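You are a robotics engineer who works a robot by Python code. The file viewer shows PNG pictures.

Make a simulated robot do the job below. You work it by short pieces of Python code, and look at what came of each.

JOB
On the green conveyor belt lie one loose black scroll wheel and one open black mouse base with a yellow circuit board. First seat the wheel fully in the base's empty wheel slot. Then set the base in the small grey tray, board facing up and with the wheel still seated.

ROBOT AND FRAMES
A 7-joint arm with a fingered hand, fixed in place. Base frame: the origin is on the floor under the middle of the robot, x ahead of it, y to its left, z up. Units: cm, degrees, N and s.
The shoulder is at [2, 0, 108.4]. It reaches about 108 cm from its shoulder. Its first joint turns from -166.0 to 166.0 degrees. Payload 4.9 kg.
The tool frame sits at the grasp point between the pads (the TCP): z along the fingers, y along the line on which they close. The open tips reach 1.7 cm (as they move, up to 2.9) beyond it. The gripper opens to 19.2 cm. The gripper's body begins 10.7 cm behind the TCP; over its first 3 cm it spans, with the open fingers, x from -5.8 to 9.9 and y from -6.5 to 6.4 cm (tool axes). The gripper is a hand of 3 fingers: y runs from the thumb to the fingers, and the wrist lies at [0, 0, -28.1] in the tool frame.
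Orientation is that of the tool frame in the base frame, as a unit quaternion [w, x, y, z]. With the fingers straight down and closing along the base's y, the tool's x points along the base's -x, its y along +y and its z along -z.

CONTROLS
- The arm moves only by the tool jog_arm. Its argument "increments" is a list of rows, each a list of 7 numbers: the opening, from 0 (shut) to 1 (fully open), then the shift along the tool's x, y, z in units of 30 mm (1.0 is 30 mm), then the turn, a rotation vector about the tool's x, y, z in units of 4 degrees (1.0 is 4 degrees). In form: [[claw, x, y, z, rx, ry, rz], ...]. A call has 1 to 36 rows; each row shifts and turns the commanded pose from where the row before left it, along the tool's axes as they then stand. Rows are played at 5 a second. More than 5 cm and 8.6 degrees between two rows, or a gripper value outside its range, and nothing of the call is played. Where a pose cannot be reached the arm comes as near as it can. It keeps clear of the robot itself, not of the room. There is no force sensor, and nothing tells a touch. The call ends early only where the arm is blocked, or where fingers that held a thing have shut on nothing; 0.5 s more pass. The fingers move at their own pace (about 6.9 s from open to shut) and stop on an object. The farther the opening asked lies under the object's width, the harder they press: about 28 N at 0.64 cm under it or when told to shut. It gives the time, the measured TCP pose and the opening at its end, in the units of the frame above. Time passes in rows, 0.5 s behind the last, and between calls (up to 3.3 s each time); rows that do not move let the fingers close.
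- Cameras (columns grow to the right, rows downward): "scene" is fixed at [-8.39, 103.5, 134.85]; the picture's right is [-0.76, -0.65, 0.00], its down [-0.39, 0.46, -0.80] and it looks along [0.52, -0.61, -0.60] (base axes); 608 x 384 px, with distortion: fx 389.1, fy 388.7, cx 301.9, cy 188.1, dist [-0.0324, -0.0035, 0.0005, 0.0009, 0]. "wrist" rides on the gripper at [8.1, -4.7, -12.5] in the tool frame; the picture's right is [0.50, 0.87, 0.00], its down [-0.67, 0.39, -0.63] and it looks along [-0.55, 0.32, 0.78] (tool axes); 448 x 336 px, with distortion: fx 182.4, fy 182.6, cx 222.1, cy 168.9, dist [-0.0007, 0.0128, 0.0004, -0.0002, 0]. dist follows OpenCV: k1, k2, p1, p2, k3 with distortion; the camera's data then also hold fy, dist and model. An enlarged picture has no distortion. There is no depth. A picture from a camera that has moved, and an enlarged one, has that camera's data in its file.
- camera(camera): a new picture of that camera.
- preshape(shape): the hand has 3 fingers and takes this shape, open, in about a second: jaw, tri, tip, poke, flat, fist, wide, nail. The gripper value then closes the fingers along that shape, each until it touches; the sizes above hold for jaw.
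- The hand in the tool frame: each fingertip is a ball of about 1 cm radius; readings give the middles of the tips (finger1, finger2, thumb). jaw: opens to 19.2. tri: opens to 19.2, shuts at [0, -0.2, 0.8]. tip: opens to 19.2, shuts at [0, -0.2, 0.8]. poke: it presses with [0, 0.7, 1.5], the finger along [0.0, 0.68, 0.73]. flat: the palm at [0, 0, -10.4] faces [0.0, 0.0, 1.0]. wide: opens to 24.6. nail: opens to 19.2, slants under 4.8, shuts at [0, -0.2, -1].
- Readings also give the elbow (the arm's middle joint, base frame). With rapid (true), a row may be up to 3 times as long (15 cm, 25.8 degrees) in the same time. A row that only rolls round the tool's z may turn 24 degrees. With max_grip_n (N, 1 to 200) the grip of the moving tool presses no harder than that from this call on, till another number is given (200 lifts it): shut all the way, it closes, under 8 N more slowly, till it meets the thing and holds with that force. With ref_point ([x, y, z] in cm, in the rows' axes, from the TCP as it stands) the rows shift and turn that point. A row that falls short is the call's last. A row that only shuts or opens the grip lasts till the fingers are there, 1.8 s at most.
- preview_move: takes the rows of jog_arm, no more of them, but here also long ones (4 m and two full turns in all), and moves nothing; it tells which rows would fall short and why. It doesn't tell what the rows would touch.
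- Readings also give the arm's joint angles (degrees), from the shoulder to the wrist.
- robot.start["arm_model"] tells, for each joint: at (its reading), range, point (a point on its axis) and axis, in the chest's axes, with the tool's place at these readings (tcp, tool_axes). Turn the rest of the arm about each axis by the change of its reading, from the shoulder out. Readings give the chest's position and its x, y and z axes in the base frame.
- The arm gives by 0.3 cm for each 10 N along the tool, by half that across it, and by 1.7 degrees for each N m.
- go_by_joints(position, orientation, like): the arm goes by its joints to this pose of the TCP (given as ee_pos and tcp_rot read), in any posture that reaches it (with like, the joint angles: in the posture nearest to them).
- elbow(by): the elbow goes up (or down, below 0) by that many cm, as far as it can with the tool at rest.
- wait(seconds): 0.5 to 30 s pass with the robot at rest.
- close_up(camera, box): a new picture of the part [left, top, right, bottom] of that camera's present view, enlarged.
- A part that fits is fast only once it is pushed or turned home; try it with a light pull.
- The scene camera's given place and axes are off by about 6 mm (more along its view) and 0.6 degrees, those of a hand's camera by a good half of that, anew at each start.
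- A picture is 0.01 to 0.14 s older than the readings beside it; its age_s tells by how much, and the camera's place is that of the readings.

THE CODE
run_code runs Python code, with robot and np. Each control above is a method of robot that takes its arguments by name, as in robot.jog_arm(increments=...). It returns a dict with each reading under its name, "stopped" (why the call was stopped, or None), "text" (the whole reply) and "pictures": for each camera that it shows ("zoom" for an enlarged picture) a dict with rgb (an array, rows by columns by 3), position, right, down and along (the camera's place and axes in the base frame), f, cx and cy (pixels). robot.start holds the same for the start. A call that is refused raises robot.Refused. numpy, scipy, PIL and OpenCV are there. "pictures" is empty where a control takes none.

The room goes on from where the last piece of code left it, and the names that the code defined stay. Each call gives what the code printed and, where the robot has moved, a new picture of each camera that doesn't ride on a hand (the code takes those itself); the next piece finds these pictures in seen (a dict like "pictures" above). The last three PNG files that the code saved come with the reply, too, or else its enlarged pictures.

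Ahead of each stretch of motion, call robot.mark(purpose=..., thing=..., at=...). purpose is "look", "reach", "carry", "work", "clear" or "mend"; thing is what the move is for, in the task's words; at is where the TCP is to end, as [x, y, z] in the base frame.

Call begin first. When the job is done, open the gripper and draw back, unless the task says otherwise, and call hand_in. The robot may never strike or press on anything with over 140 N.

Request:
begin()

```text
The code runs in /workdir/runs/start0.
clock: 0.0
ee_pos: [22.76, 35.71, 101.15]
tcp_rot: [0.0, 0.0, 1.0, 0.001]
finger_gap: 19.2
shape: jaw
fingertips: [[9.09, 5.28, 0.81], [-9.07, 5.27, 0.83], [0.0, -10.65, 0.76]]
joint angles: [-69.7, -10.4, 14.4, 112.4, -0.2, 63.9, -20.3]
elbow: [2.94, 1.86, 143.89]
chest position: [-0.06, -0.74, 108.37]
chest axes: [[1.0, 0.0004, 0.0], [-0.0004, 1.0, 0.0074], [0.0, -0.0074, 1.0]]
at 0 s; pictures: scene
```

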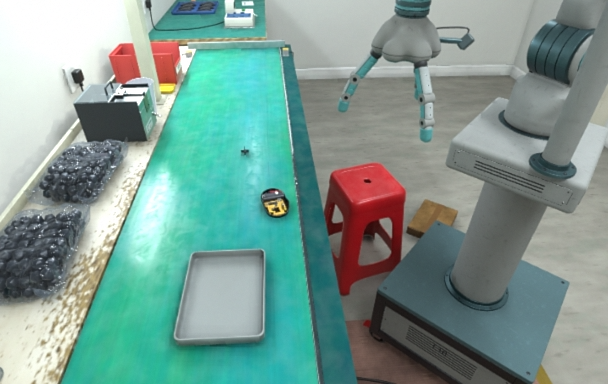

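```python
from PIL import Image
s=robot.start
print({k:v for k,v in s.items() if k not in('pictures',)})
for k,p in s['pictures'].items(): print(k,{a:b for a,b in p.items() if a!='rgb'})
def sv(p,n,sc=1):
    im=Image.fromarray(np.asarray(p['rgb']).astype('uint8'))
    if sc!=1: im=im.resize((im.width*sc,im.height*sc),Image.LANCZOS)
    im.save(n)
z1=robot.close_up(camera='scene',box=[245,175,309,225])
z2=robot.close_up(camera='scene',box=[220,132,270,172])
w=robot.camera(camera='wrist')
for z in (z1,z2,w):
  for k,p in z['pictures'].items(): print(k,p['rgb'].shape,{a:b for a,b in p.items() if a!='rgb'})
sv(z1['pictures']['zoom'],'a.png');sv(z2['pictures']['zoom'],'b.png');sv(w['pictures']['wrist'],'c.png',2)
```

```text
{'stopped': None, 'text': 'clock: 0.0\nee_pos: [22.76, 35.71, 101.15]\ntcp_rot: [0.0, 0.0, 1.0, 0.001]\nfinger_gap: 19.2\nshape: jaw\nfingertips: [[9.09, 5.28, 0.81], [-9.07, 5.27, 0.83], [0.0, -10.65, 0.76]]\njoint angles: [-69.7, -10.4, 14.4, 112.4, -0.2, 63.9, -20.3]\nelbow: [2.94, 1.86, 143.89]\nchest position: [-0.06, -0.74, 108.37]\nchest axes: [[1.0, 0.0004, 0.0], [-0.0004, 1.0, 0.0074], [0.0, -0.0074, 1.0]]', 'clock': 0.0, 'ee_pos': [22.76, 35.71, 101.15], 'tcp_rot': [0.0, 0.0, 1.0, 0.001], 'finger_gap': 19.2, 'shape': 'jaw', 'fingertips': [[9.09, 5.28, 0.81], [-9.07, 5.27, 0.83], [0.0, -10.65, 0.76]], 'joint angles': [-69.7, -10.4, 14.4, 112.4, -0.2, 63.9, -20.3], 'elbow': [2.94, 1.86, 143.89], 'chest position': [-0.06, -0.74, 108.37], 'chest axes': [[1.0, 0.0004, 0.0], [-0.0004, 1.0, 0.0074], [0.0, -0.0074, 1.0]], 'arm_model': {'at': [-69.65, -10.36, 14.43, 112.39, -0.15, 63.89, -20.31], 'range': [[-164.0, 164.0], [-84.0, 118.0], [-26.0, 95.0], [2.0, 147.0], [-164.0, 164.0], [-115.0, 115.0], [-172.0, 172.0]], 'point': [[2.0, 0.68, -17.47], [2.0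, 0.81, -0.13], [0.87, -2.11, 17.68], [2.69, 2.93, 35.41], [7.5, 15.88, 32.85], [22.81, 37.46, 19.95], [22.82, 37.37, 12.95]], 'axis': [[0.0, -0.0074, -1.0], [-0.9376, 0.3477, -0.0026], [-0.9376, 0.3477, -0.0026], [-0.9376, 0.3477, -0.0026], [0.3114, 0.8361, -0.4517], [-0.938, 0.3466, -0.005], [0.0002, -0.0139, -0.9999]], 'slides': [False, False, False, False, False, False, False], 'tcp': [22.82, 37.07, -8.16], 'tool_axes': [[-1.0, -0.0005, -0.0002], [-0.0005, 0.9999, -0.0139], [0.0002, -0.0139, -0.9999]]}}
scene {'position': array([ -8.39, 103.5 , 134.85]), 'right': array([-0.7622, -0.6474,  0.    ]), 'down': array([-0.3901,  0.4593, -0.798 ]), 'along': array([ 0.5166, -0.6082, -0.6026]), 'f': 389.1, 'cx': 301.9, 'cy': 188.1, 'fy': 388.7, 'dist': array([-0.0324, -0.0035,  0.0005,  0.0009,  0.    ]), 'model': 'radial', 'age_s': 0.033}
wrist {'position': array([ 14.77,  30.9 , 113.62]), 'right': array([-4.999e-01,  8.660e-01,  7.000e-04]), 'down': array([0.6722, 0.3876, 0.6308]), 'along': array([ 0.546 ,  0.3159, -0.7759]), 'f': 182.4, 'cx': 222.1, 'cy': 168.9, 'fy': 182.6, 'dist': array([-0.0007,  0.0128,  0.0004, -0.0002,  0.    ]), 'model': 'radial', 'age_s': 0.046}
zoom (384, 608, 3) {'position': array([ -8.39, 103.5 , 134.85]), 'right': array([-0.7622, -0.6474,  0.    ]), 'down': array([-0.3901,  0.4593, -0.798 ]), 'along': array([ 0.5166, -0.6082, -0.6026]), 'f': 2982.6, 'cx': 495.3, 'cy': 100.3, 'age_s': 0.033}
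zoom (384, 608, 3) {'position': array([ -8.39, 103.5 , 134.85]), 'right': array([-0.7622, -0.6474,  0.    ]), 'down': array([-0.3901,  0.4593, -0.798 ]), 'along': array([ 0.5166, -0.6082, -0.6026]), 'f': 3722.0, 'cx': 849.4, 'cy': 538.5, 'age_s': 0.033}
wrist (336, 448, 3) {'position': array([ 14.77,  30.9 , 113.62]), 'right': array([-4.999e-01,  8.660e-01,  7.000e-04]), 'down': array([0.6722, 0.3876, 0.6308]), 'along': array([ 0.546 ,  0.3159, -0.7759]), 'f': 182.4, 'cx': 222.1, 'cy': 168.9, 'fy': 182.6, 'dist': array([-0.0007,  0.0128,  0.0004, -0.0002,  0.    ]), 'model': 'radial', 'age_s': 0.046}
at 0 s; pictures: a.png, b.png, c.png
```

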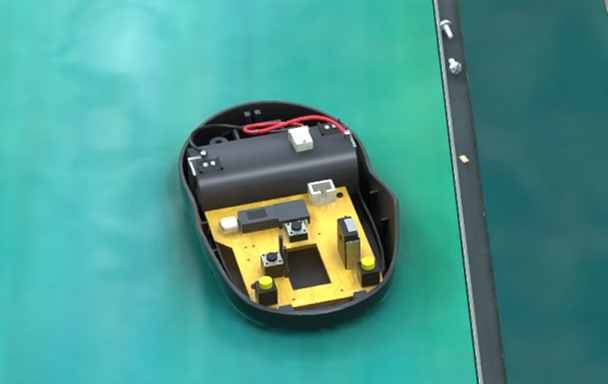

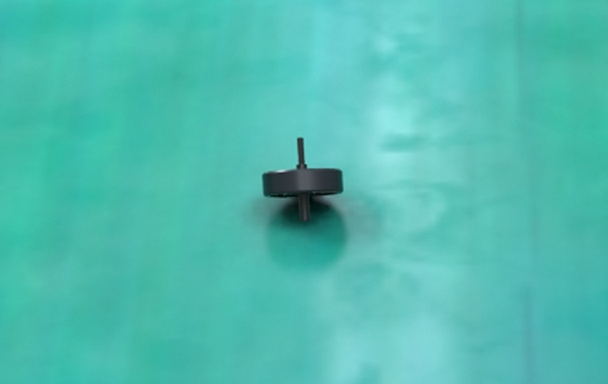

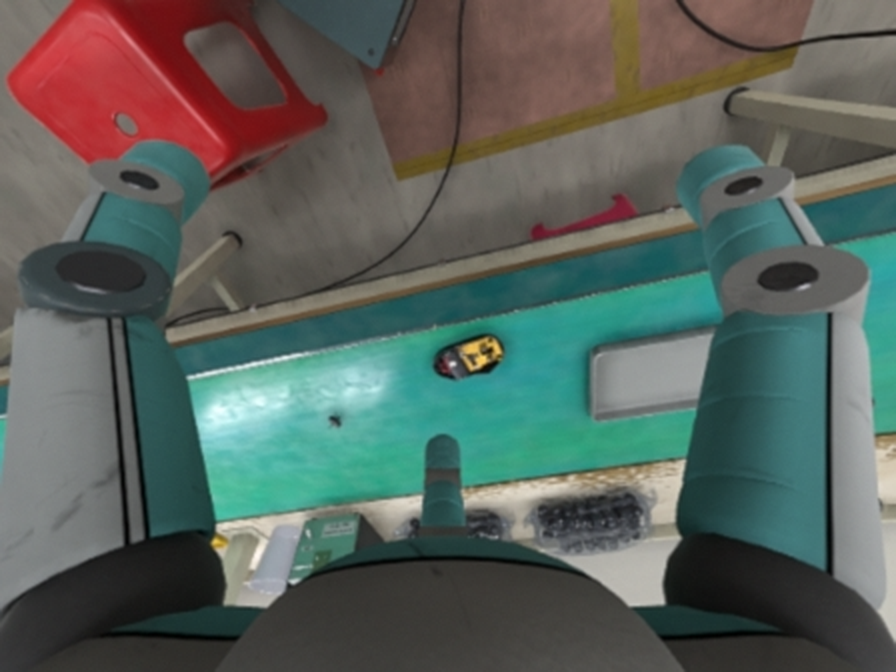

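```python
def cu(cam,box,n=None,sc=1):
    p=robot.close_up(camera=cam,box=list(map(float,box)))['pictures']['zoom']
    if n: sv(p,n,sc)
    return p
def meta(p): print(p['rgb'].shape,{a:b for a,b in p.items() if a!='rgb'})
sb=cu('scene',[255,186,295,220],'a.png',2); meta(sb)
wb=cu('wrist',[208,158,262,198],'b.png',2); meta(wb)
ww=cu('wrist',[152,198,184,222],'c.png',2); meta(ww)
```

```text
(384, 608, 3) {'position': array([ -8.39, 103.5 , 134.85]), 'right': array([-0.7622, -0.6474,  0.    ]), 'down': array([-0.3901,  0.4593, -0.798 ]), 'along': array([ 0.5166, -0.6082, -0.6026]), 'f': 4381.0, 'cx': 607.0, 'cy': 23.8, 'age_s': 0.033}
(333, 448, 3) {'position': array([ 14.77,  30.9 , 113.62]), 'right': array([-4.999e-01,  8.660e-01,  7.000e-04]), 'down': array([0.6722, 0.3876, 0.6308]), 'along': array([ 0.546 ,  0.3159, -0.7759]), 'f': 1513.8, 'cx': 116.8, 'cy': 91.1, 'age_s': 0.046}
(333, 448, 3) {'position': array([ 14.77,  30.9 , 113.62]), 'right': array([-4.999e-01,  8.660e-01,  7.000e-04]), 'down': array([0.6722, 0.3876, 0.6308]), 'along': array([ 0.546 ,  0.3159, -0.7759]), 'f': 2533.9, 'cx': 975.5, 'cy': -403.7, 'age_s': 0.046}
at 0 s; pictures: a.png, b.png, c.png
```

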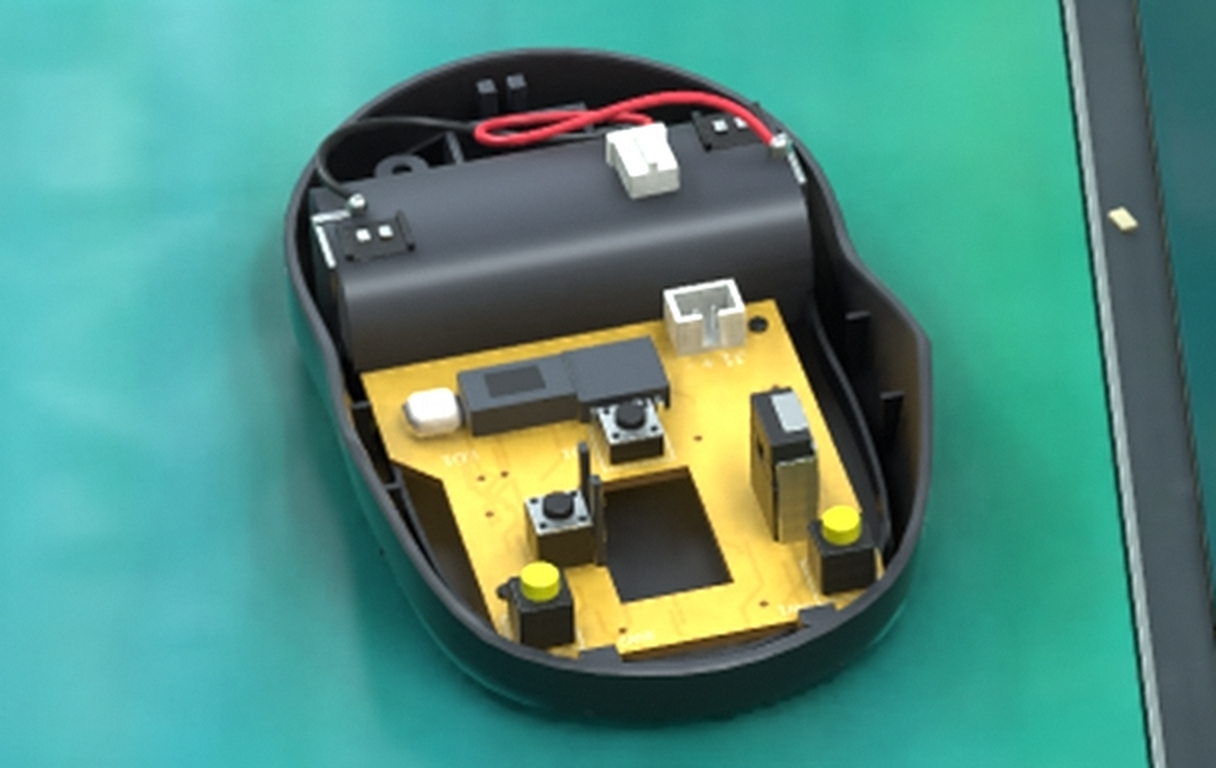

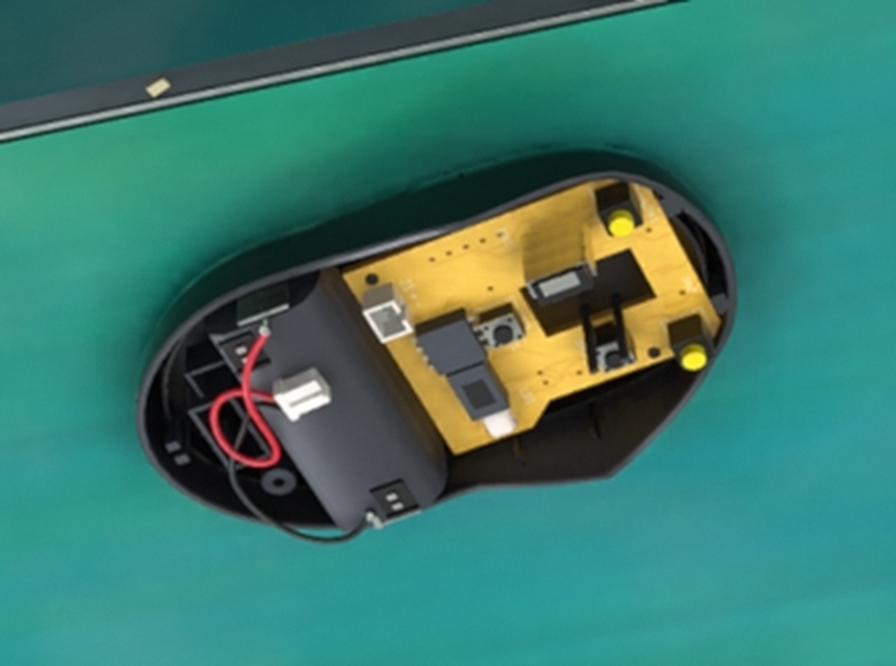

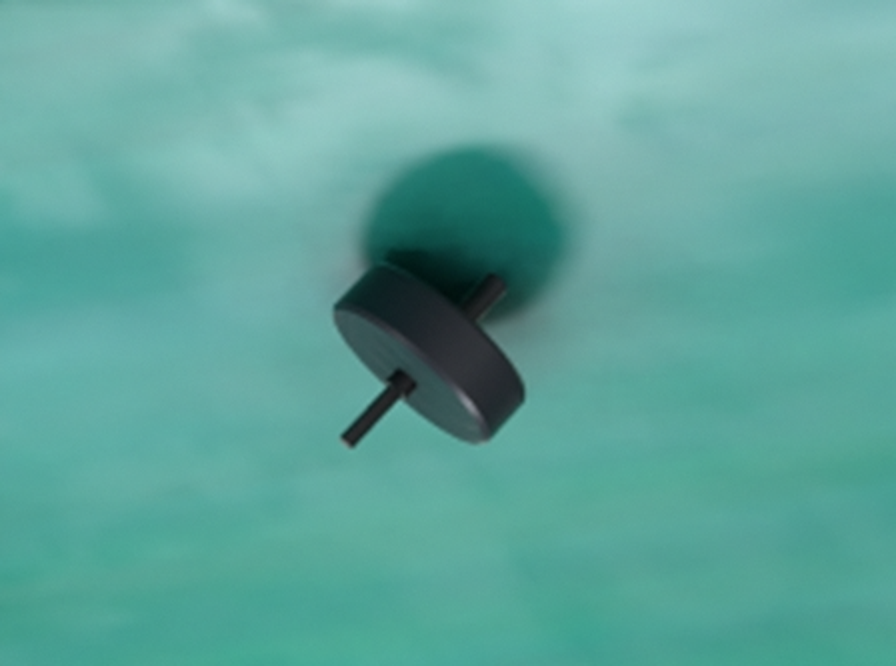

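```python
import cv2
from scipy.spatial.transform import Rotation as Ro
np.set_printoptions(precision=3,suppress=True,linewidth=150)
def ray(p,u,v,sc=1):
    if sc!=1: u=(u+.5)/sc-.5; v=(v+.5)/sc-.5
    if 'dist' in p:
        K=np.array([[p['f'],0,p['cx']],[0,p['fy'],p['cy']],[0,0,1]])
        x,y=cv2.undistortPoints(np.array([[[u,v]]],float),K,np.array(p['dist']))[0,0]
    else: x=(u-p['cx'])/p['f']; y=(v-p['cy'])/p['f']
    d=x*p['right']+y*p['down']+p['along']
    return np.array(p['position'],float),d/np.linalg.norm(d)
def proj(p,P,sc=1):
    P=np.atleast_2d(P)-p['position']
    M=np.array([p['right'],p['down'],p['along']]).T
    c=np.linalg.solve(M,P.T).T
    uv=np.c_[p['f']*c[:,0]/c[:,2]+p['cx'],p.get('fy',p['f'])*c[:,1]/c[:,2]+p['cy']]
    return (uv+.5)*sc-.5
def tri(*rs):
    A=np.zeros((3,3));b=np.zeros(3)
    for o,d in rs:
        M=np.eye(3)-np.outer(d,d);A+=M;b+=M@o
    P=np.linalg.solve(A,b)
    return P,[round(float(np.linalg.norm(np.cross(P-o,d))),3) for o,d in rs]
def onz(r,z):
    o,d=r; return o+d*(z-o[2])/d[2]
pairs={'yelL':((540,574),(692,358)),'yelR':((841,518),(621,224)),'btnmid':((630,410),(505,333)),'btnfork':((558,501),(612,358)),'hole':((758,324),(372,279)),'enc top':((788,411),(559,285)),'solderR':((780,143),(264,328)),'solderL':((357,203),(372,518)),'chip':((1123,218),(158,87)),'slotFR':((733,582),(630,251)),'slotFL':((622,603),(656,294)),'slotBR':((688,465),(520,288))}
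for k,(a,b) in pairs.items(): print(k,*tri(ray(sb,*a,2),ray(wb,*b,2)))
sw=cu('scene',[233,142,257,160],'a.png',2); meta(sw)
se=cu('scene',[270,196,286,214],'b.png',2); meta(se)
we=cu('wrist',[234,168,252,184],'c.png',2); meta(we)
```

```text
yelL [41.451 55.249 75.536] [0.367, 0.367]
yelR [39.661 52.532 75.498] [0.406, 0.406]
btnmid [42.876 52.385 75.153] [0.394, 0.394]
btnfork [42.247 54.157 75.385] [0.372, 0.372]
hole [43.281 49.984 74.675] [0.365, 0.365]
enc top [40.862 52.068 76.045] [0.366, 0.366]
solderR [44.338 48.455 75.743] [0.353, 0.353]
solderL [47.101 52.317 75.869] [0.284, 0.284]
chip [42.164 45.138 73.776] [0.411, 0.411]
slotFR [40.484 53.392 74.769] [0.356, 0.356]
slotFL [41.13  54.373 74.726] [0.391, 0.391]
slotBR [42.169 52.271 74.721] [0.376, 0.376]
(384, 608, 3) {'position': array([ -8.39, 103.5 , 134.85]), 'right': array([-0.762, -0.647,  0.   ]), 'down': array([-0.39 ,  0.459, -0.798]), 'along': array([ 0.517, -0.608, -0.603]), 'f': 5855.9, 'cx': 1161.5, 'cy': 751.9, 'age_s': 0.033}
(384, 608, 3) {'position': array([ -8.39, 103.5 , 134.85]), 'right': array([-0.762, -0.647,  0.   ]), 'down': array([-0.39 ,  0.459, -0.798]), 'along': array([ 0.517, -0.608, -0.603]), 'f': 5855.9, 'cx': 663.6, 'cy': -62.8, 'age_s': 0.033}
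(333, 448, 3) {'position': array([ 14.77,  30.9 , 113.62]), 'right': array([-0.5  ,  0.866,  0.001]), 'down': array([0.672, 0.388, 0.631]), 'along': array([ 0.546,  0.316, -0.776]), 'f': 2884.8, 'cx': -107.0, 'cy': 54.3, 'age_s': 0.046}
at 0 s; pictures: a.png, b.png, c.png
```

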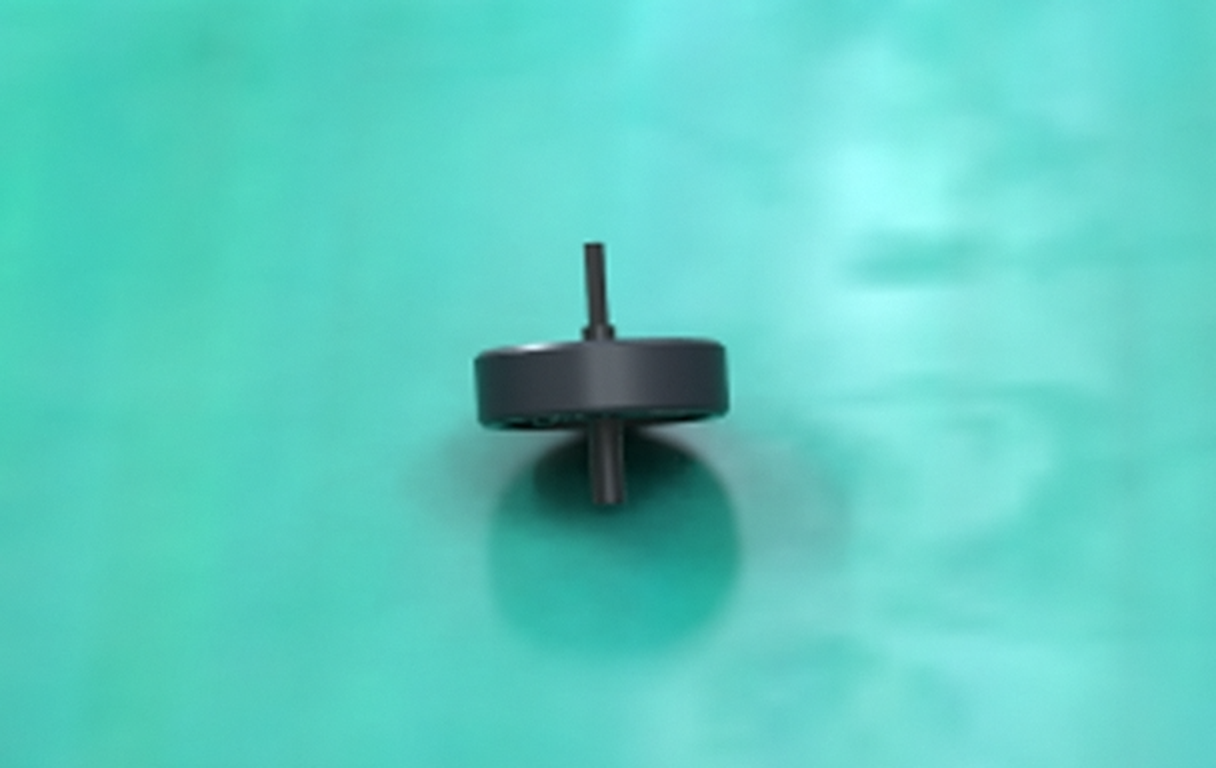

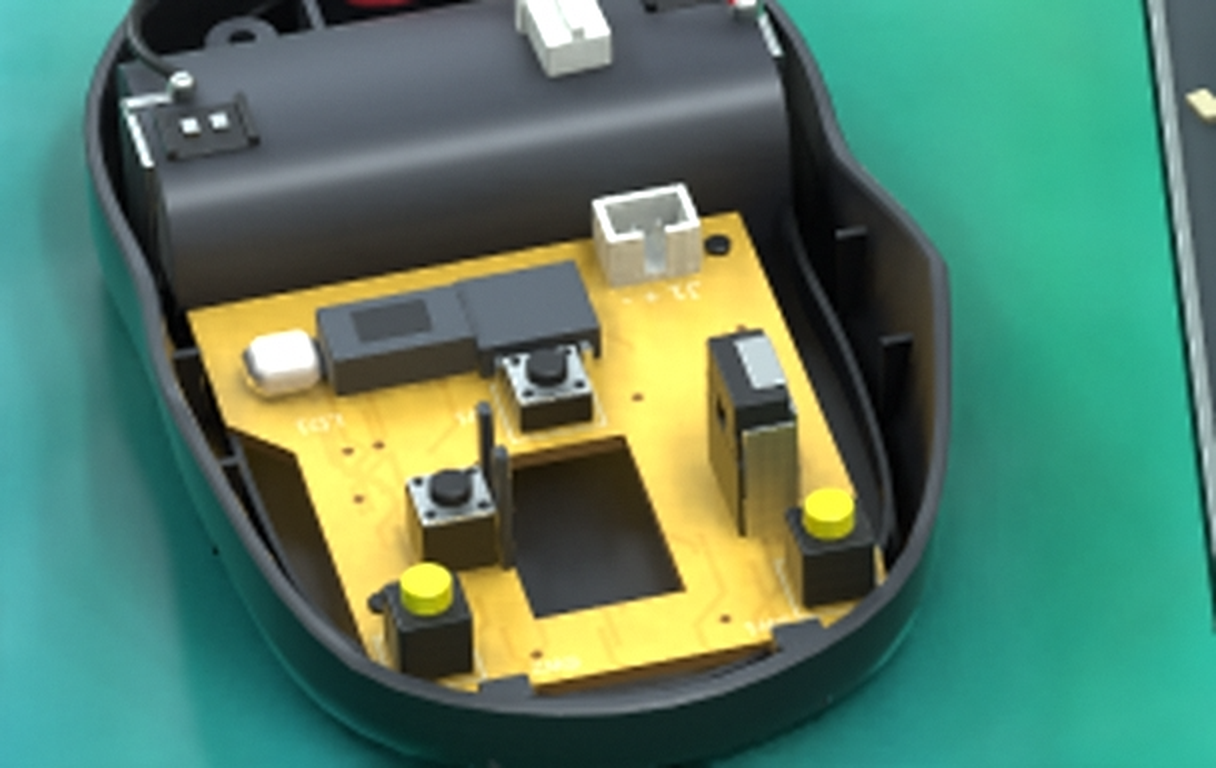

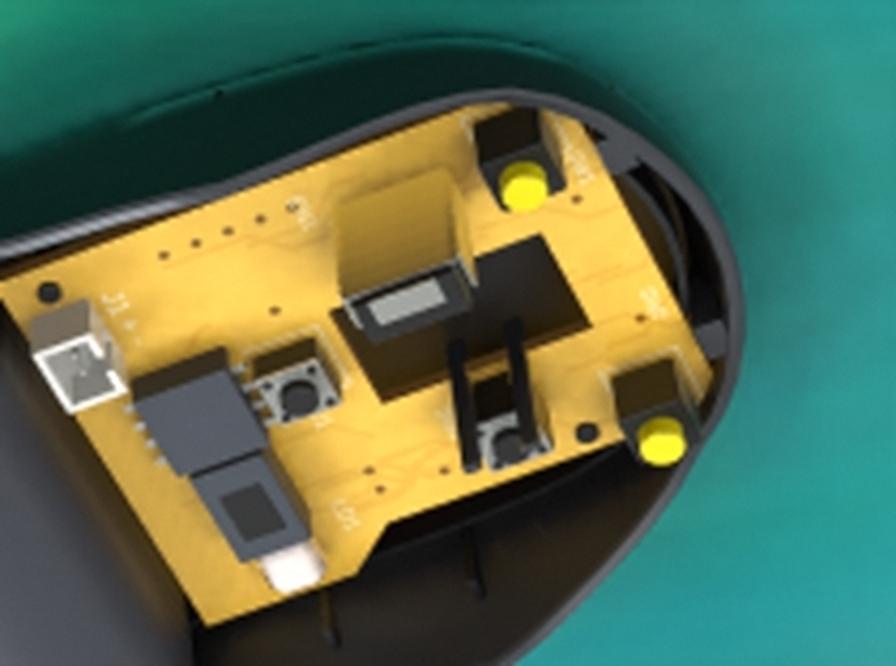

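```python
A,_=tri(ray(sw,594,244,2),ray(ww,348,440,2));print(A,_)
B,_=tri(ray(sw,609,501,2),ray(ww,497,283,2));print(B,_)
C,_=tri(ray(sw,598,328,2),ray(ww,399,385,2));print(C,_)
ax=(A-B);print(np.linalg.norm(ax),ax/np.linalg.norm(ax),np.linalg.norm(A-C))
d=np.dot(C-sw['position'],sw['along']);print('diam',253/2*d/sw['f'],'thick',72/2*d/sw['f'],'thin',20/2*d/sw['f'],'thickshaft',34/2*d/sw['f'])
for k,(a,b) in {'prongB':((484,405),(470,468)),'prongF':((501,450),(531,449)),'encT1':((709,339),(370,341)),'encT2':((736,406),(472,306))}.items(): print(k,*tri(ray(se,*a,2),ray(we,*b,2)))
sh=cu('scene',[325,0,485,150],'a.png',2)
st=cu('scene',[160,240,280,355],'b.png',2)
wt=cu('wrist',[285,150,375,220],'c.png',2)
```

```text
[68.177 39.307 75.689] [0.166, 0.166]
[67.11  40.333 73.654] [0.179, 0.179]
[67.824 39.647 75.006] [0.192, 0.192]
2.5157334099538637 [ 0.424 -0.408  0.809] 0.8407318725177854
diam 2.4684693125025374 thick 0.7024892905145561 thin 0.19513591403182118 thickshaft 0.33173105385409596
prongB [42.278 53.731 75.886] [0.35, 0.35]
prongF [41.791 54.055 75.906] [0.341, 0.341]
encT1 [41.401 52.066 75.982] [0.353, 0.353]
encT2 [40.608 52.588 76.035] [0.373, 0.373]
at 0 s; pictures: a.png, b.png, c.png
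```

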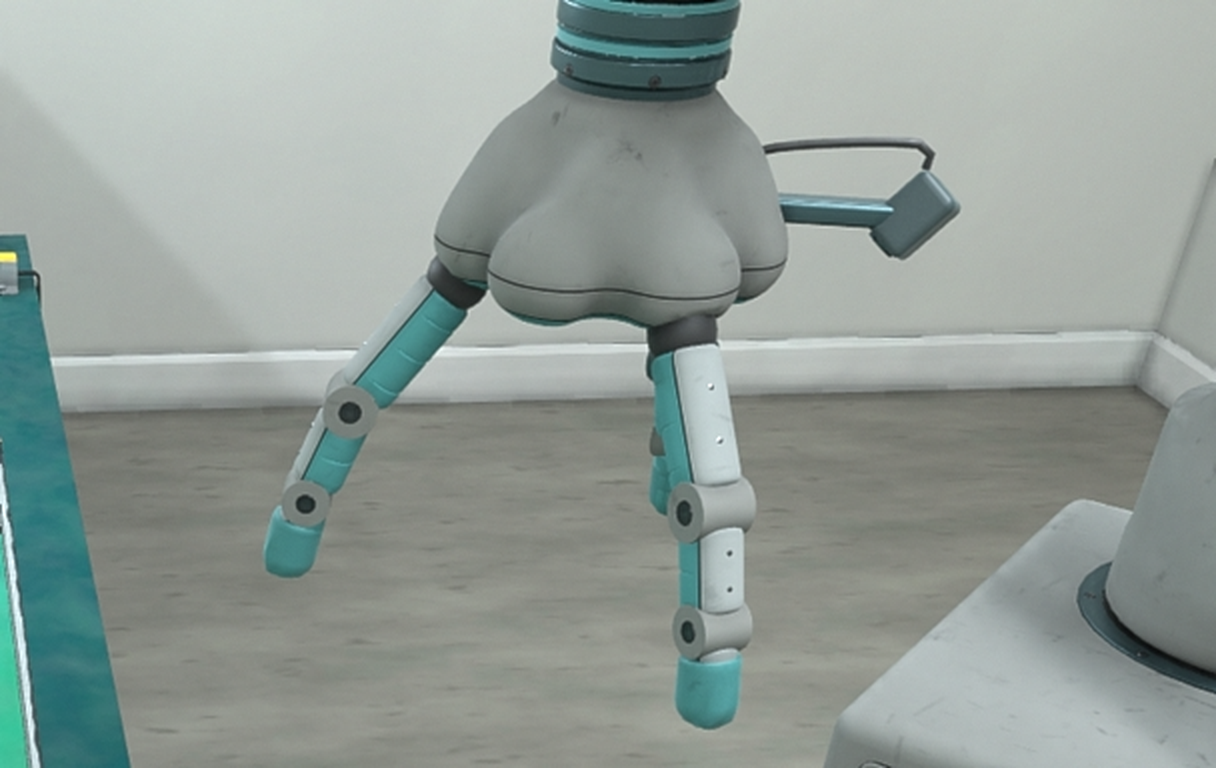

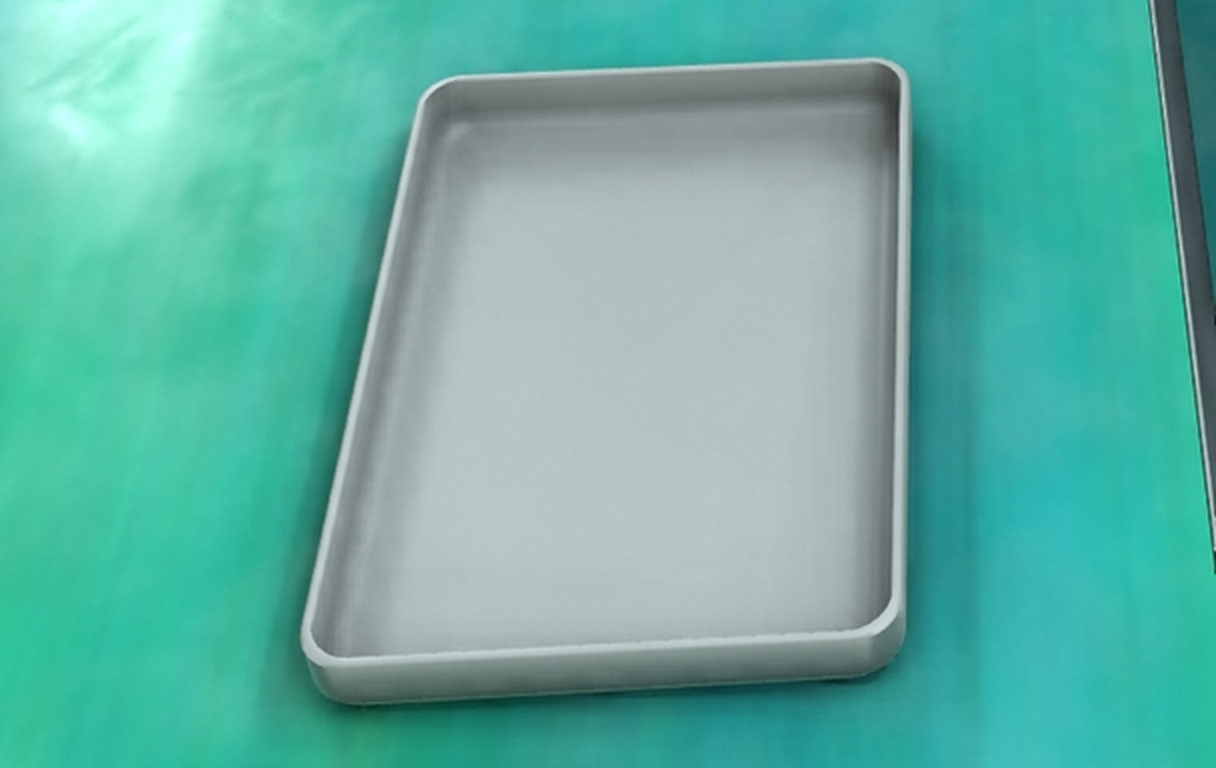

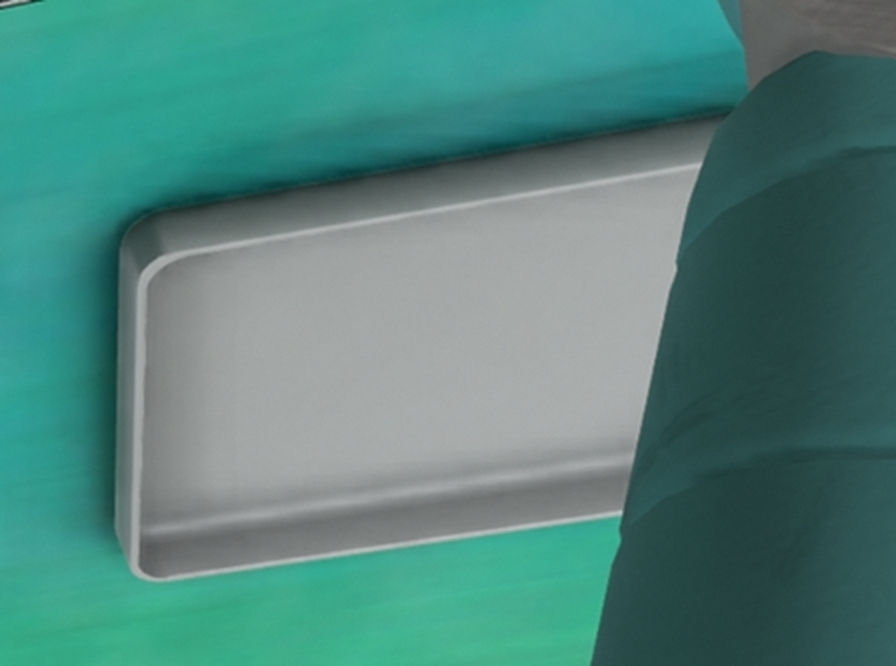

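```python
from scipy.optimize import least_squares
am=s['arm_model'];CP=np.array(s['chest position']);CA=np.array(s['chest axes']).T
def unit(v): v=np.array(v,float);return v/np.linalg.norm(v)
def fk(q,full=False):
    R=np.eye(3);t=np.zeros(3);pts=[]
    for i in range(7):
        p=np.array(am['point'][i]);pts.append(CP+CA@(R@p+t))
        Ri=Ro.from_rotvec(unit(am['axis'][i])*np.radians(q[i]-am['at'][i])).as_matrix()
        t=t+R@(p-Ri@p);R=R@Ri
    P=CP+CA@(R@np.array(am['tcp'])+t);T=CA@R@np.array(am['tool_axes']).T
    return (P,T,pts) if full else (P,T)
rg=np.array(am['range'])
def ik(P,T,q0):
    q0=np.clip(np.array(q0,float),rg[:,0]+.1,rg[:,1]-.1)
    def f(q):
        p,t=fk(q);return np.r_[p-P,30*Ro.from_matrix(t@T.T).as_rotvec(),0.001*(q-q0)]
    r=least_squares(f,q0,bounds=(rg[:,0],rg[:,1]));return r.x,np.linalg.norm(r.fun[:6])
def q2R(q): return Ro.from_quat([q[1],q[2],q[3],q[0]]).as_matrix()
Z=np.array([0,0,1.])
def toolR(e,th,idle):
    th=np.radians(th);b=-np.sin(th)*e+np.cos(th)*Z;p=np.cos(th)*e+np.sin(th)*Z
    it=np.array({'thumb':[0,-1,0],'f1':[.866025,.5,0]}[idle],float)
    Wm=np.array([p,-b,np.cross(p,-b)]).T;Tm=np.array([it,Z,np.cross(it,Z)]).T
    return Wm@Tm.T
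e=unit([ax[0],ax[1],0]);U=unit([.55,.835,0])
q0=s['joint angles']
for idle in('thumb','f1'):
    for th in(54,60,64):
        q=q0
        R0=q2R(s['tcp_rot']);R1=toolR(e,th,idle);rv=Ro.from_matrix(R1@R0.T).as_rotvec()
        for k in np.linspace(0,1,12):
            q,er=ik(np.array(s['ee_pos'])*(1-k)+k*np.array([67.2,40.3,76.4]),Ro.from_rotvec(rv*k).as_matrix()@R0,q)
        print(idle,th,q,round(er,3),np.degrees(np.linalg.norm(rv)))
    print(' place',*ik(np.array([41,52.3,77]),toolR(-U,6,idle),q0))
f1=cu('scene',[330,45,390,120],'a.png',2)
f2=cu('scene',[408,110,444,146],'b.png',2)
f3=cu('wrist',[200,210,245,275],'c.png',2)
```

```text
thumb 54 [-51.642  72.421   8.689  48.993 -58.159  71.405 -53.446] 0.0 69.9537368905249
thumb 60 [-52.494  76.18    7.885  46.907 -62.874  75.223 -50.899] 0.0 74.43286800308306
thumb 64 [-52.953  79.151   7.06   45.127 -65.85   77.933 -49.672] 0.0 77.51760711098215
 place [-59.074  48.586  10.69   65.953   0.303  60.77    2.31 ] 0.0003219895686802952
f1 54 [ -51.607   81.294  -11.792   62.169  -58.679   70.538 -172.   ] 0.035 167.6836010144301
f1 60 [ -52.486   76.925    5.749   48.623  -62.956   75.07  -170.603] 0.0 168.03560467146895
f1 64 [ -52.946   79.904    4.852   46.925  -65.922   77.788 -169.354] 0.0 168.2885550229734
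 place [ -59.085   48.555   10.733   65.944    0.303   60.766 -117.679] 0.00044540448627393555
at 0 s; pictures: a.png, b.png, c.png
```

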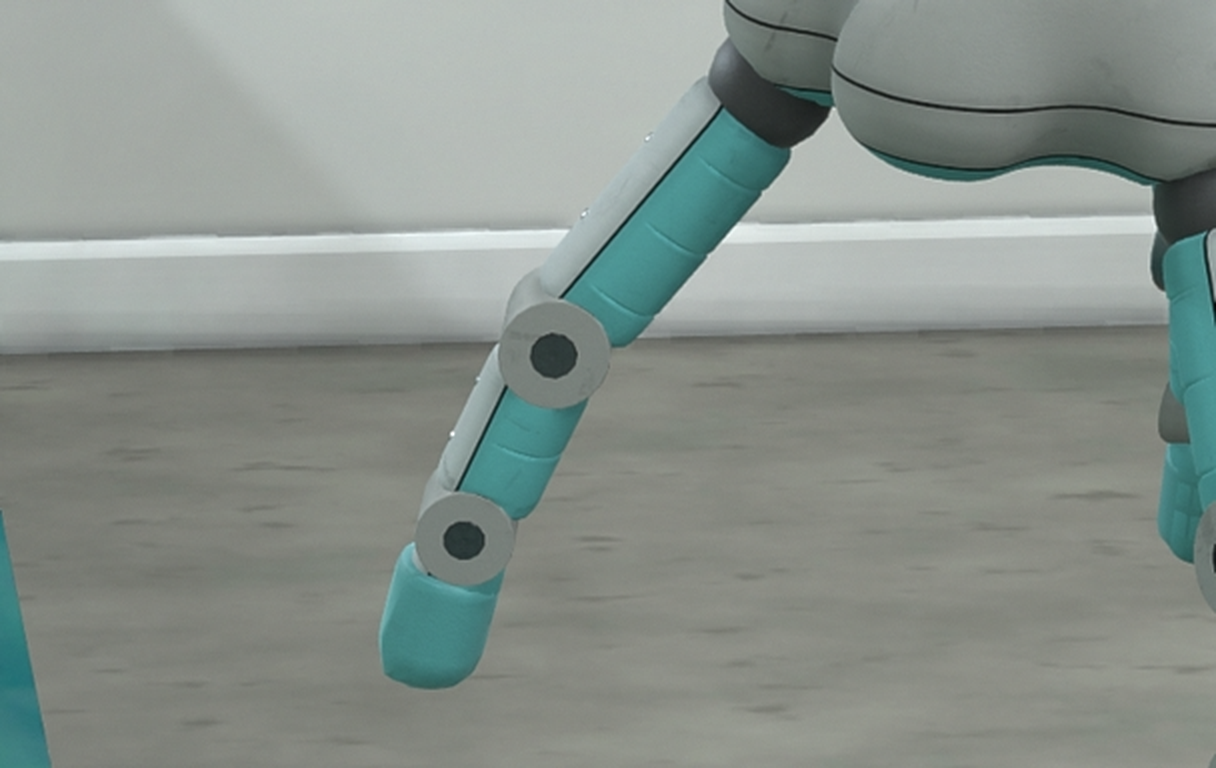

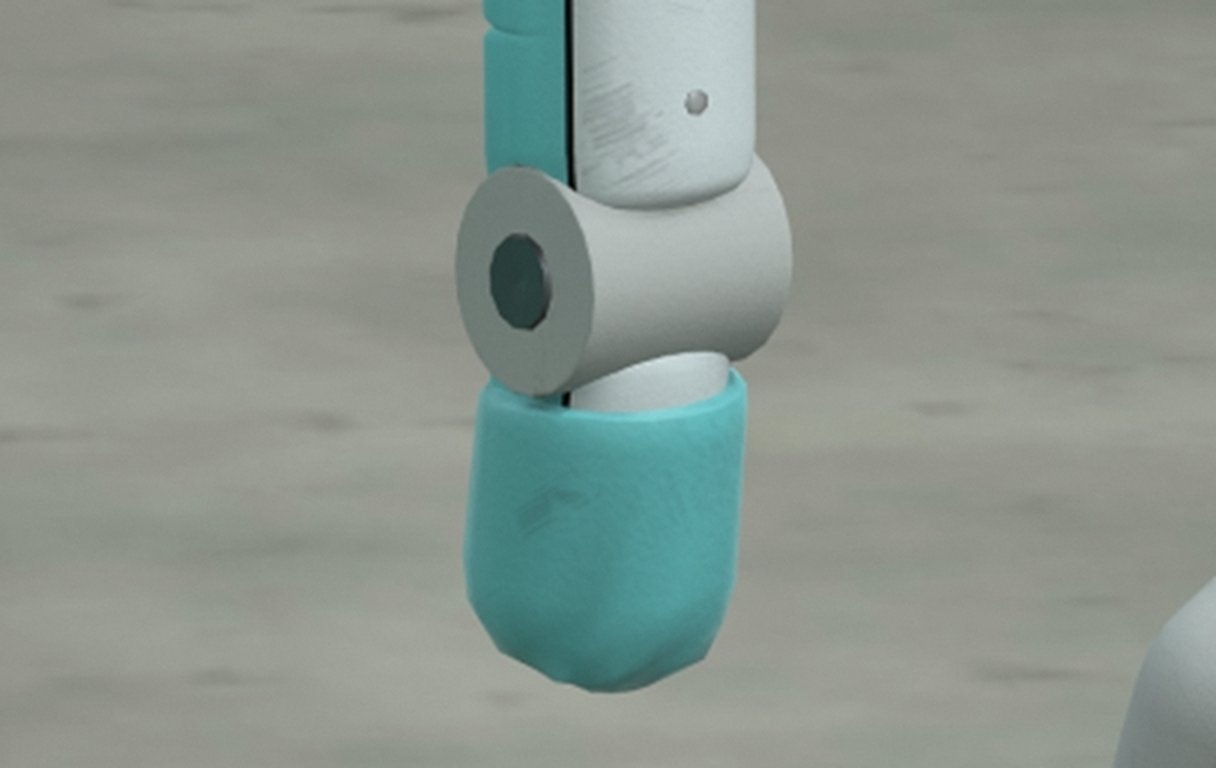

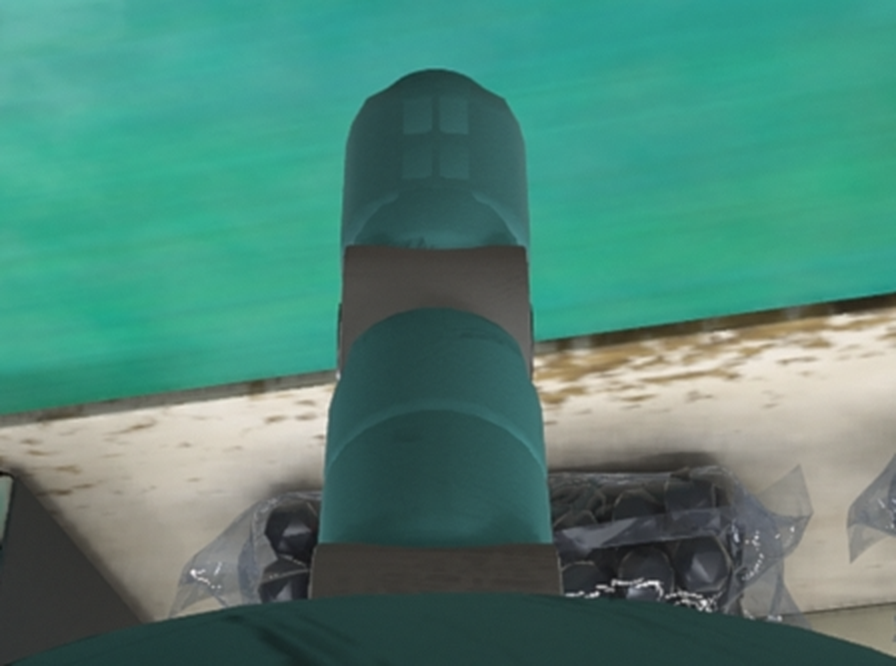

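```python
import time,pickle
def mosaic(cam,k=3,box=None):
    base=robot.camera(camera=cam)['pictures'][cam]
    H,W=base['rgb'].shape[:2]
    if box is None: box=[0,0,W,H]
    l,t,r,b=box;tw,th=W/k,H/k
    nx=max(1,int(np.ceil((r-l-tw)/(tw*.92)))+1);ny=max(1,int(np.ceil((b-t-th)/(th*.92)))+1)
    F=base['f']*k;cx=(base['cx']-l)*k;cy=(base['cy']-t)*k
    w_,h_=int((r-l)*k),int((b-t)*k)
    acc=np.zeros((h_,w_,3),np.float32);wt=np.zeros((h_,w_),np.float32)
    for x in np.linspace(l,max(l,r-tw),nx):
        for y in np.linspace(t,max(t,b-th),ny):
            p=cu(cam,[x,y,min(W,x+tw),min(H,y+th)])
            a=F/p['f'];M=np.array([[a,0,cx-a*p['cx']],[0,a,cy-a*p['cy']]])
            hh,ww_=p['rgb'].shape[:2]
            m=np.minimum.outer(np.minimum(np.arange(hh),np.arange(hh)[::-1]),np.minimum(np.arange(ww_),np.arange(ww_)[::-1])).astype(np.float32)+.01
            mm=cv2.warpAffine(m,M,(w_,h_))
            acc+=cv2.warpAffine(p['rgb'].astype(np.float32),M,(w_,h_),flags=cv2.INTER_CUBIC,borderMode=cv2.BORDER_REPLICATE)*mm[...,None];wt+=mm
    out={k_:np.array(base[k_]) for k_ in('position','right','down','along')}
    out.update(f=F,cx=cx,cy=cy,rgb=np.clip(acc/np.maximum(wt,1e-6)[...,None],0,255).astype('uint8'))
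    return out
t0=time.time()
W0=mosaic('wrist',4);print(time.time()-t0)
S0=mosaic('scene',4);print(time.time()-t0)
sv(W0,'a.png');sv(S0,'b.png')
```

```text
10.539414167404175
26.231584310531616
at 0 s; pictures: a.png
```

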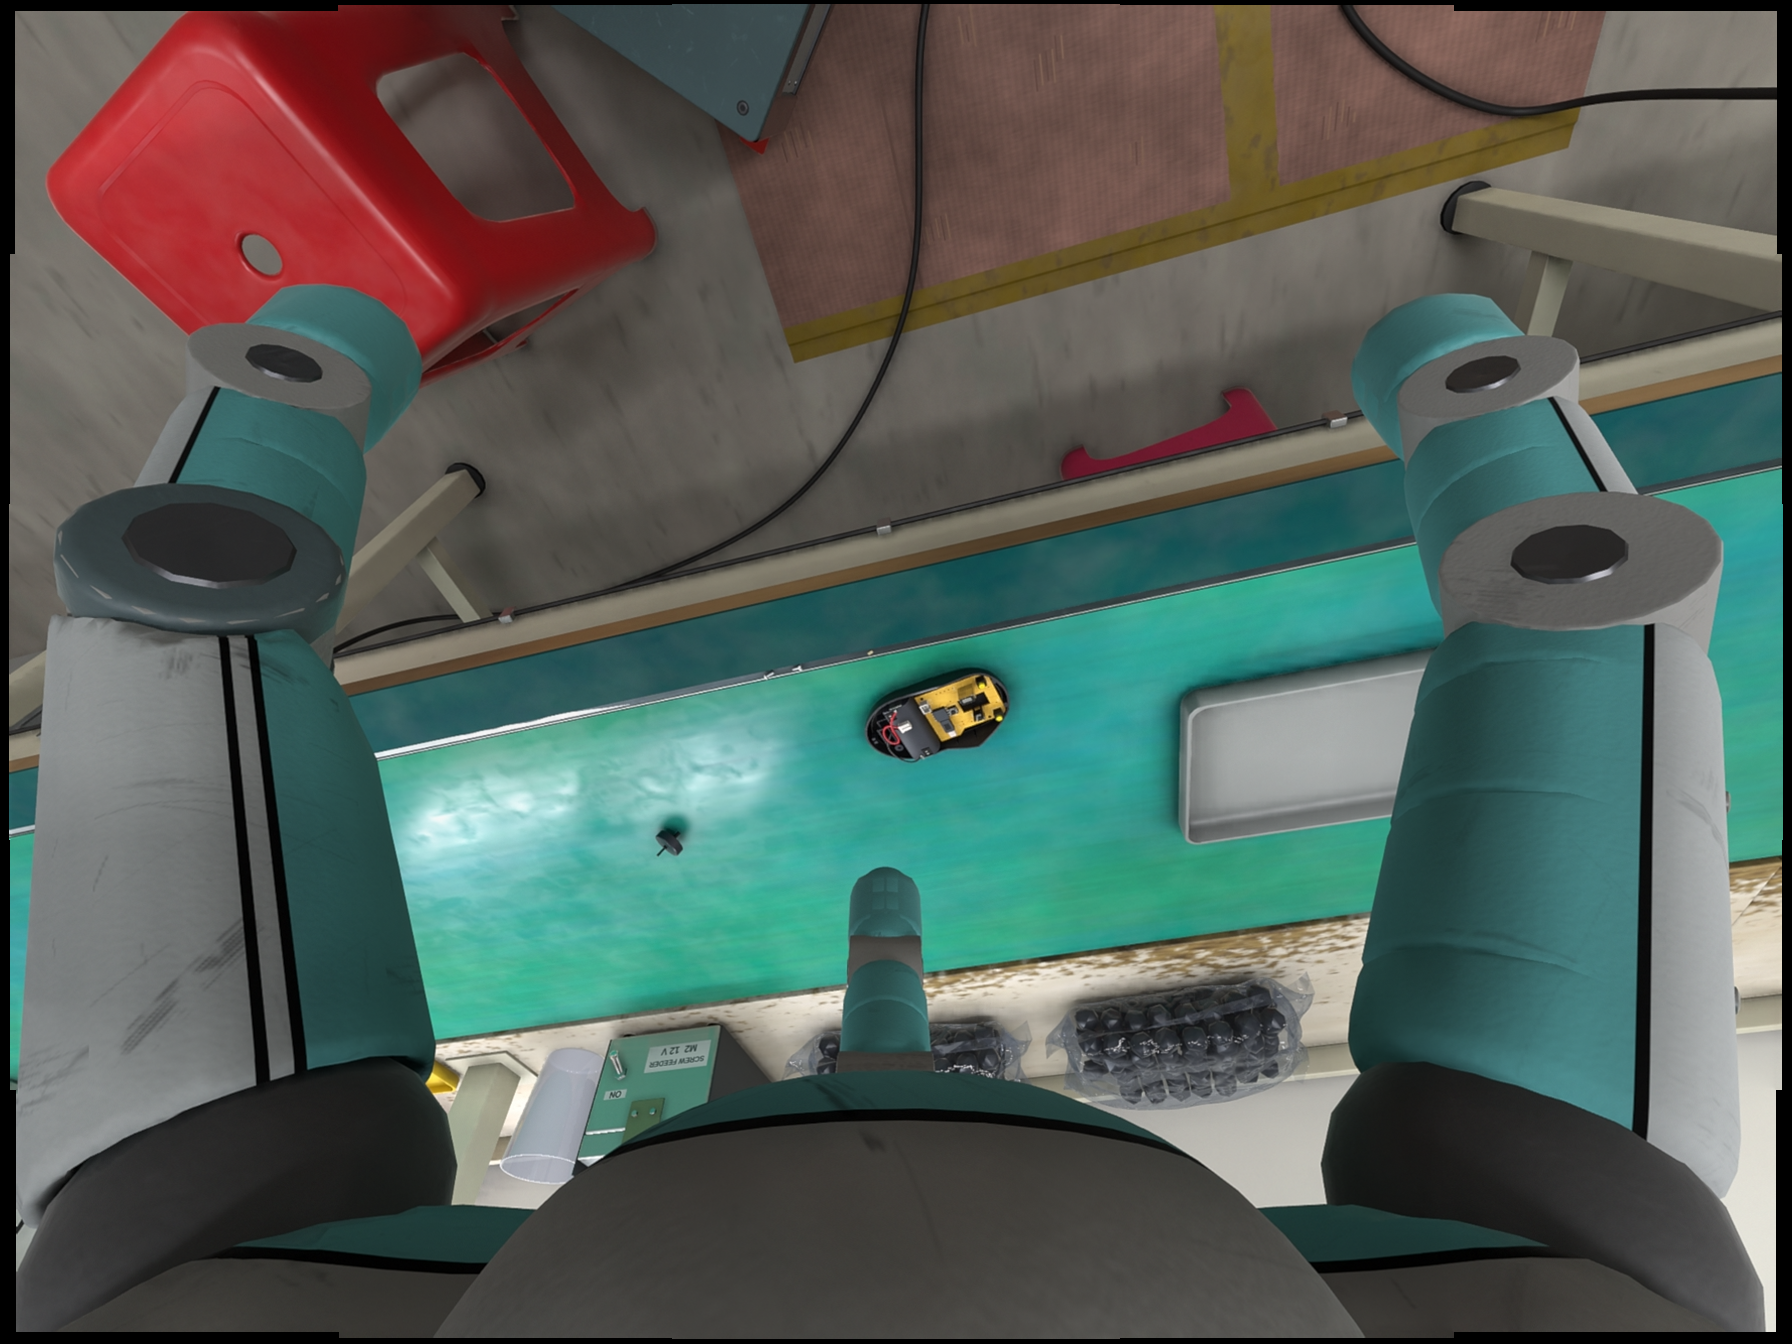

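```python
P0=np.array(s['ee_pos']);R0=q2R(s['tcp_rot'])
def onplane(r,P,n): o,d=r;return o+d*np.dot(P-o,n)/np.dot(d,n)
rad=R0@np.array([-.866,.5,0]);nn=np.cross(Z,rad)
for nm,uv,off in(('tip',(434,633),0),('dip',(464,541),1.0),('pip',(554,355),1.1),('base',(775,85),0)):
    X=onplane(ray(f1,*uv,2),P0+nn*off,nn)-P0;print(nm,X@rad,-X[2])
Rc0=np.array([W0['right'],W0['down'],W0['along']]).T
CT=R0.T@(W0['position']-P0);CR=R0.T@Rc0;print(CT,CR)
def wcam(P,R): M=R@CR;return dict(position=P+R@CT,right=M[:,0],down=M[:,1],along=M[:,2],f=182.4,cx=222.1,cy=168.9)
R1=toolR(e,60,'thumb');rv=Ro.from_matrix(R1@R0.T).as_rotvec()
for P,k in(([50,53,87],.3),([48,54,86],.25),([48,55,86],.15),([46,54,87],.3),([48,56,86],.25)):
    R=Ro.from_rotvec(rv*k).as_matrix()@R0;c=wcam(np.array(P,float),R)
    print(P,k,c['position'],proj(c,[[41.4,53,75.5],[47,49,75],[67.5,40,74.6]]).round().tolist())
for r_,z_ in((3.2,.8),(4,-1.5),(5,-5)):
    print(proj(wcam(P0,R0),[P0+R0@np.array([.866*r_,.5*r_,z_]),P0+R0@np.array([0,-r_,z_])]).round().tolist())
```

```text
tip 11.871208220889235 1.1134411810296854
dip 11.342568059007332 -1.3563495001735362
pip 9.892461594784852 -5.289138092905844
base 6.335438259359732 -10.245271986258373
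[  7.99   -4.785 -12.48 ] [[ 0.5   -0.672 -0.546]
 [ 0.866  0.389  0.314]
 [ 0.001 -0.63   0.777]]
[50, 53, 87] 0.3 [41.26  50.103 99.558] [[309.0, 66.0], [247.0, 76.0], [131.0, 125.0]]
[48, 54, 86] 0.25 [39.414 50.796 98.589] [[281.0, 71.0], [222.0, 83.0], [113.0, 135.0]]
[48, 55, 86] 0.15 [39.689 51.164 98.597] [[260.0, 58.0], [203.0, 77.0], [99.0, 144.0]]
[46, 54, 87] 0.3 [37.26  51.103 99.558] [[273.0, 87.0], [220.0, 94.0], [119.0, 134.0]]
[48, 56, 86] 0.25 [39.414 52.796 98.589] [[268.0, 56.0], [210.0, 71.0], [104.0, 127.0]]
[[257.0, 140.0], [191.0, 140.0]]
[[272.0, 152.0], [176.0, 152.0]]
[[303.0, 179.0], [147.0, 179.0]]
at 0 s; pictures: none, as the robot has not moved
```

```python
from scipy.interpolate import CubicSpline
from scipy.spatial.transform import RotationSpline
cmd={'P':P0.copy(),'R':R0.copy(),'g':19.2};LOG=[]
def plan(wps,n,ease=True,ts=None):
    Ps=np.array([cmd['P']]+[np.array(w[0],float) for w in wps]);Rs=Ro.from_matrix([cmd['R']]+[w[1] for w in wps])
    if ts is None:
        d=np.linalg.norm(np.diff(Ps,axis=0),axis=1)/5+np.degrees((Rs[:-1].inv()*Rs[1:]).magnitude())/8.6+1e-6
        ts=np.r_[0,np.cumsum(d)]/d.sum()
    sp=CubicSpline(ts,Ps,bc_type='natural');rs=RotationSpline(ts,Rs)
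    w=np.minimum(np.minimum(np.arange(n)+1,n-np.arange(n)),3 if ease else 1).astype(float);k=np.cumsum(w)/w.sum()
    return [(sp(x),rs(min(x,1.)).as_matrix()) for x in k]
def rows_for(path,g):
    P,R=cmd['P'],cmd['R'];rows=[];gs=np.broadcast_to(g,len(path))
    for (p,r),gg in zip(path,gs):
        rows.append([float(gg)/19.2,*map(float,R.T@(p-P)/3),*map(float,np.degrees(Ro.from_matrix(R.T@r).as_rotvec())/4)]);P,R=p,r
    return rows
def play(path,g=None):
    if g is None: g=cmd['g']
    r=robot.jog_arm(increments=rows_for(path,g))
    cmd.update(P=path[-1][0].copy(),R=path[-1][1].copy(),g=float(np.ravel(g)[-1]))
    LOG.append((dict(cmd),r));print(r['text'])
    print('meas-cmd',np.array(r['ee_pos'])-cmd['P'],np.degrees(Ro.from_matrix(q2R(r['tcp_rot'])@cmd['R'].T).as_rotvec()))
    return r
def mark(p,t,at): robot.mark(purpose=p,thing=t,at=[round(float(x),2) for x in at])
Ra=Ro.from_rotvec(rv*.25).as_matrix()@R0
mark('reach','scroll wheel',[48,55,86])
r1=play(plan([([48,55,86],Ra)],20),4.6)
W1=mosaic('wrist',4);sv(W1,'a.png')
```

```text
clock: 5.1
ee_pos: [48.08, 54.96, 85.72]
tcp_rot: [0.052, -0.091, 0.987, -0.123]
finger_gap: 4.53
shape: jaw
fingertips: [[2.84, 1.53, 0.67], [-2.86, 1.65, 0.68], [0.03, -3.28, 0.81]]
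joint angles: [-60.7, 60.2, 4.7, 45.1, -13.3, 79.1, -36.2]
elbow: [18.44, 29.2, 121.54]
joints allow a turn about the tool's z of: [210.0, -130.0]
chest position: [-0.06, -0.73, 108.37]
chest axes: [[1.0, 0.0004, 0.0], [-0.0004, 1.0, 0.0074], [0.0, -0.0074, 1.0]]
meas-cmd [ 0.08 -0.04 -0.28] [-0.096  0.036  0.026]
at 5 s; pictures: scene, a.png
```

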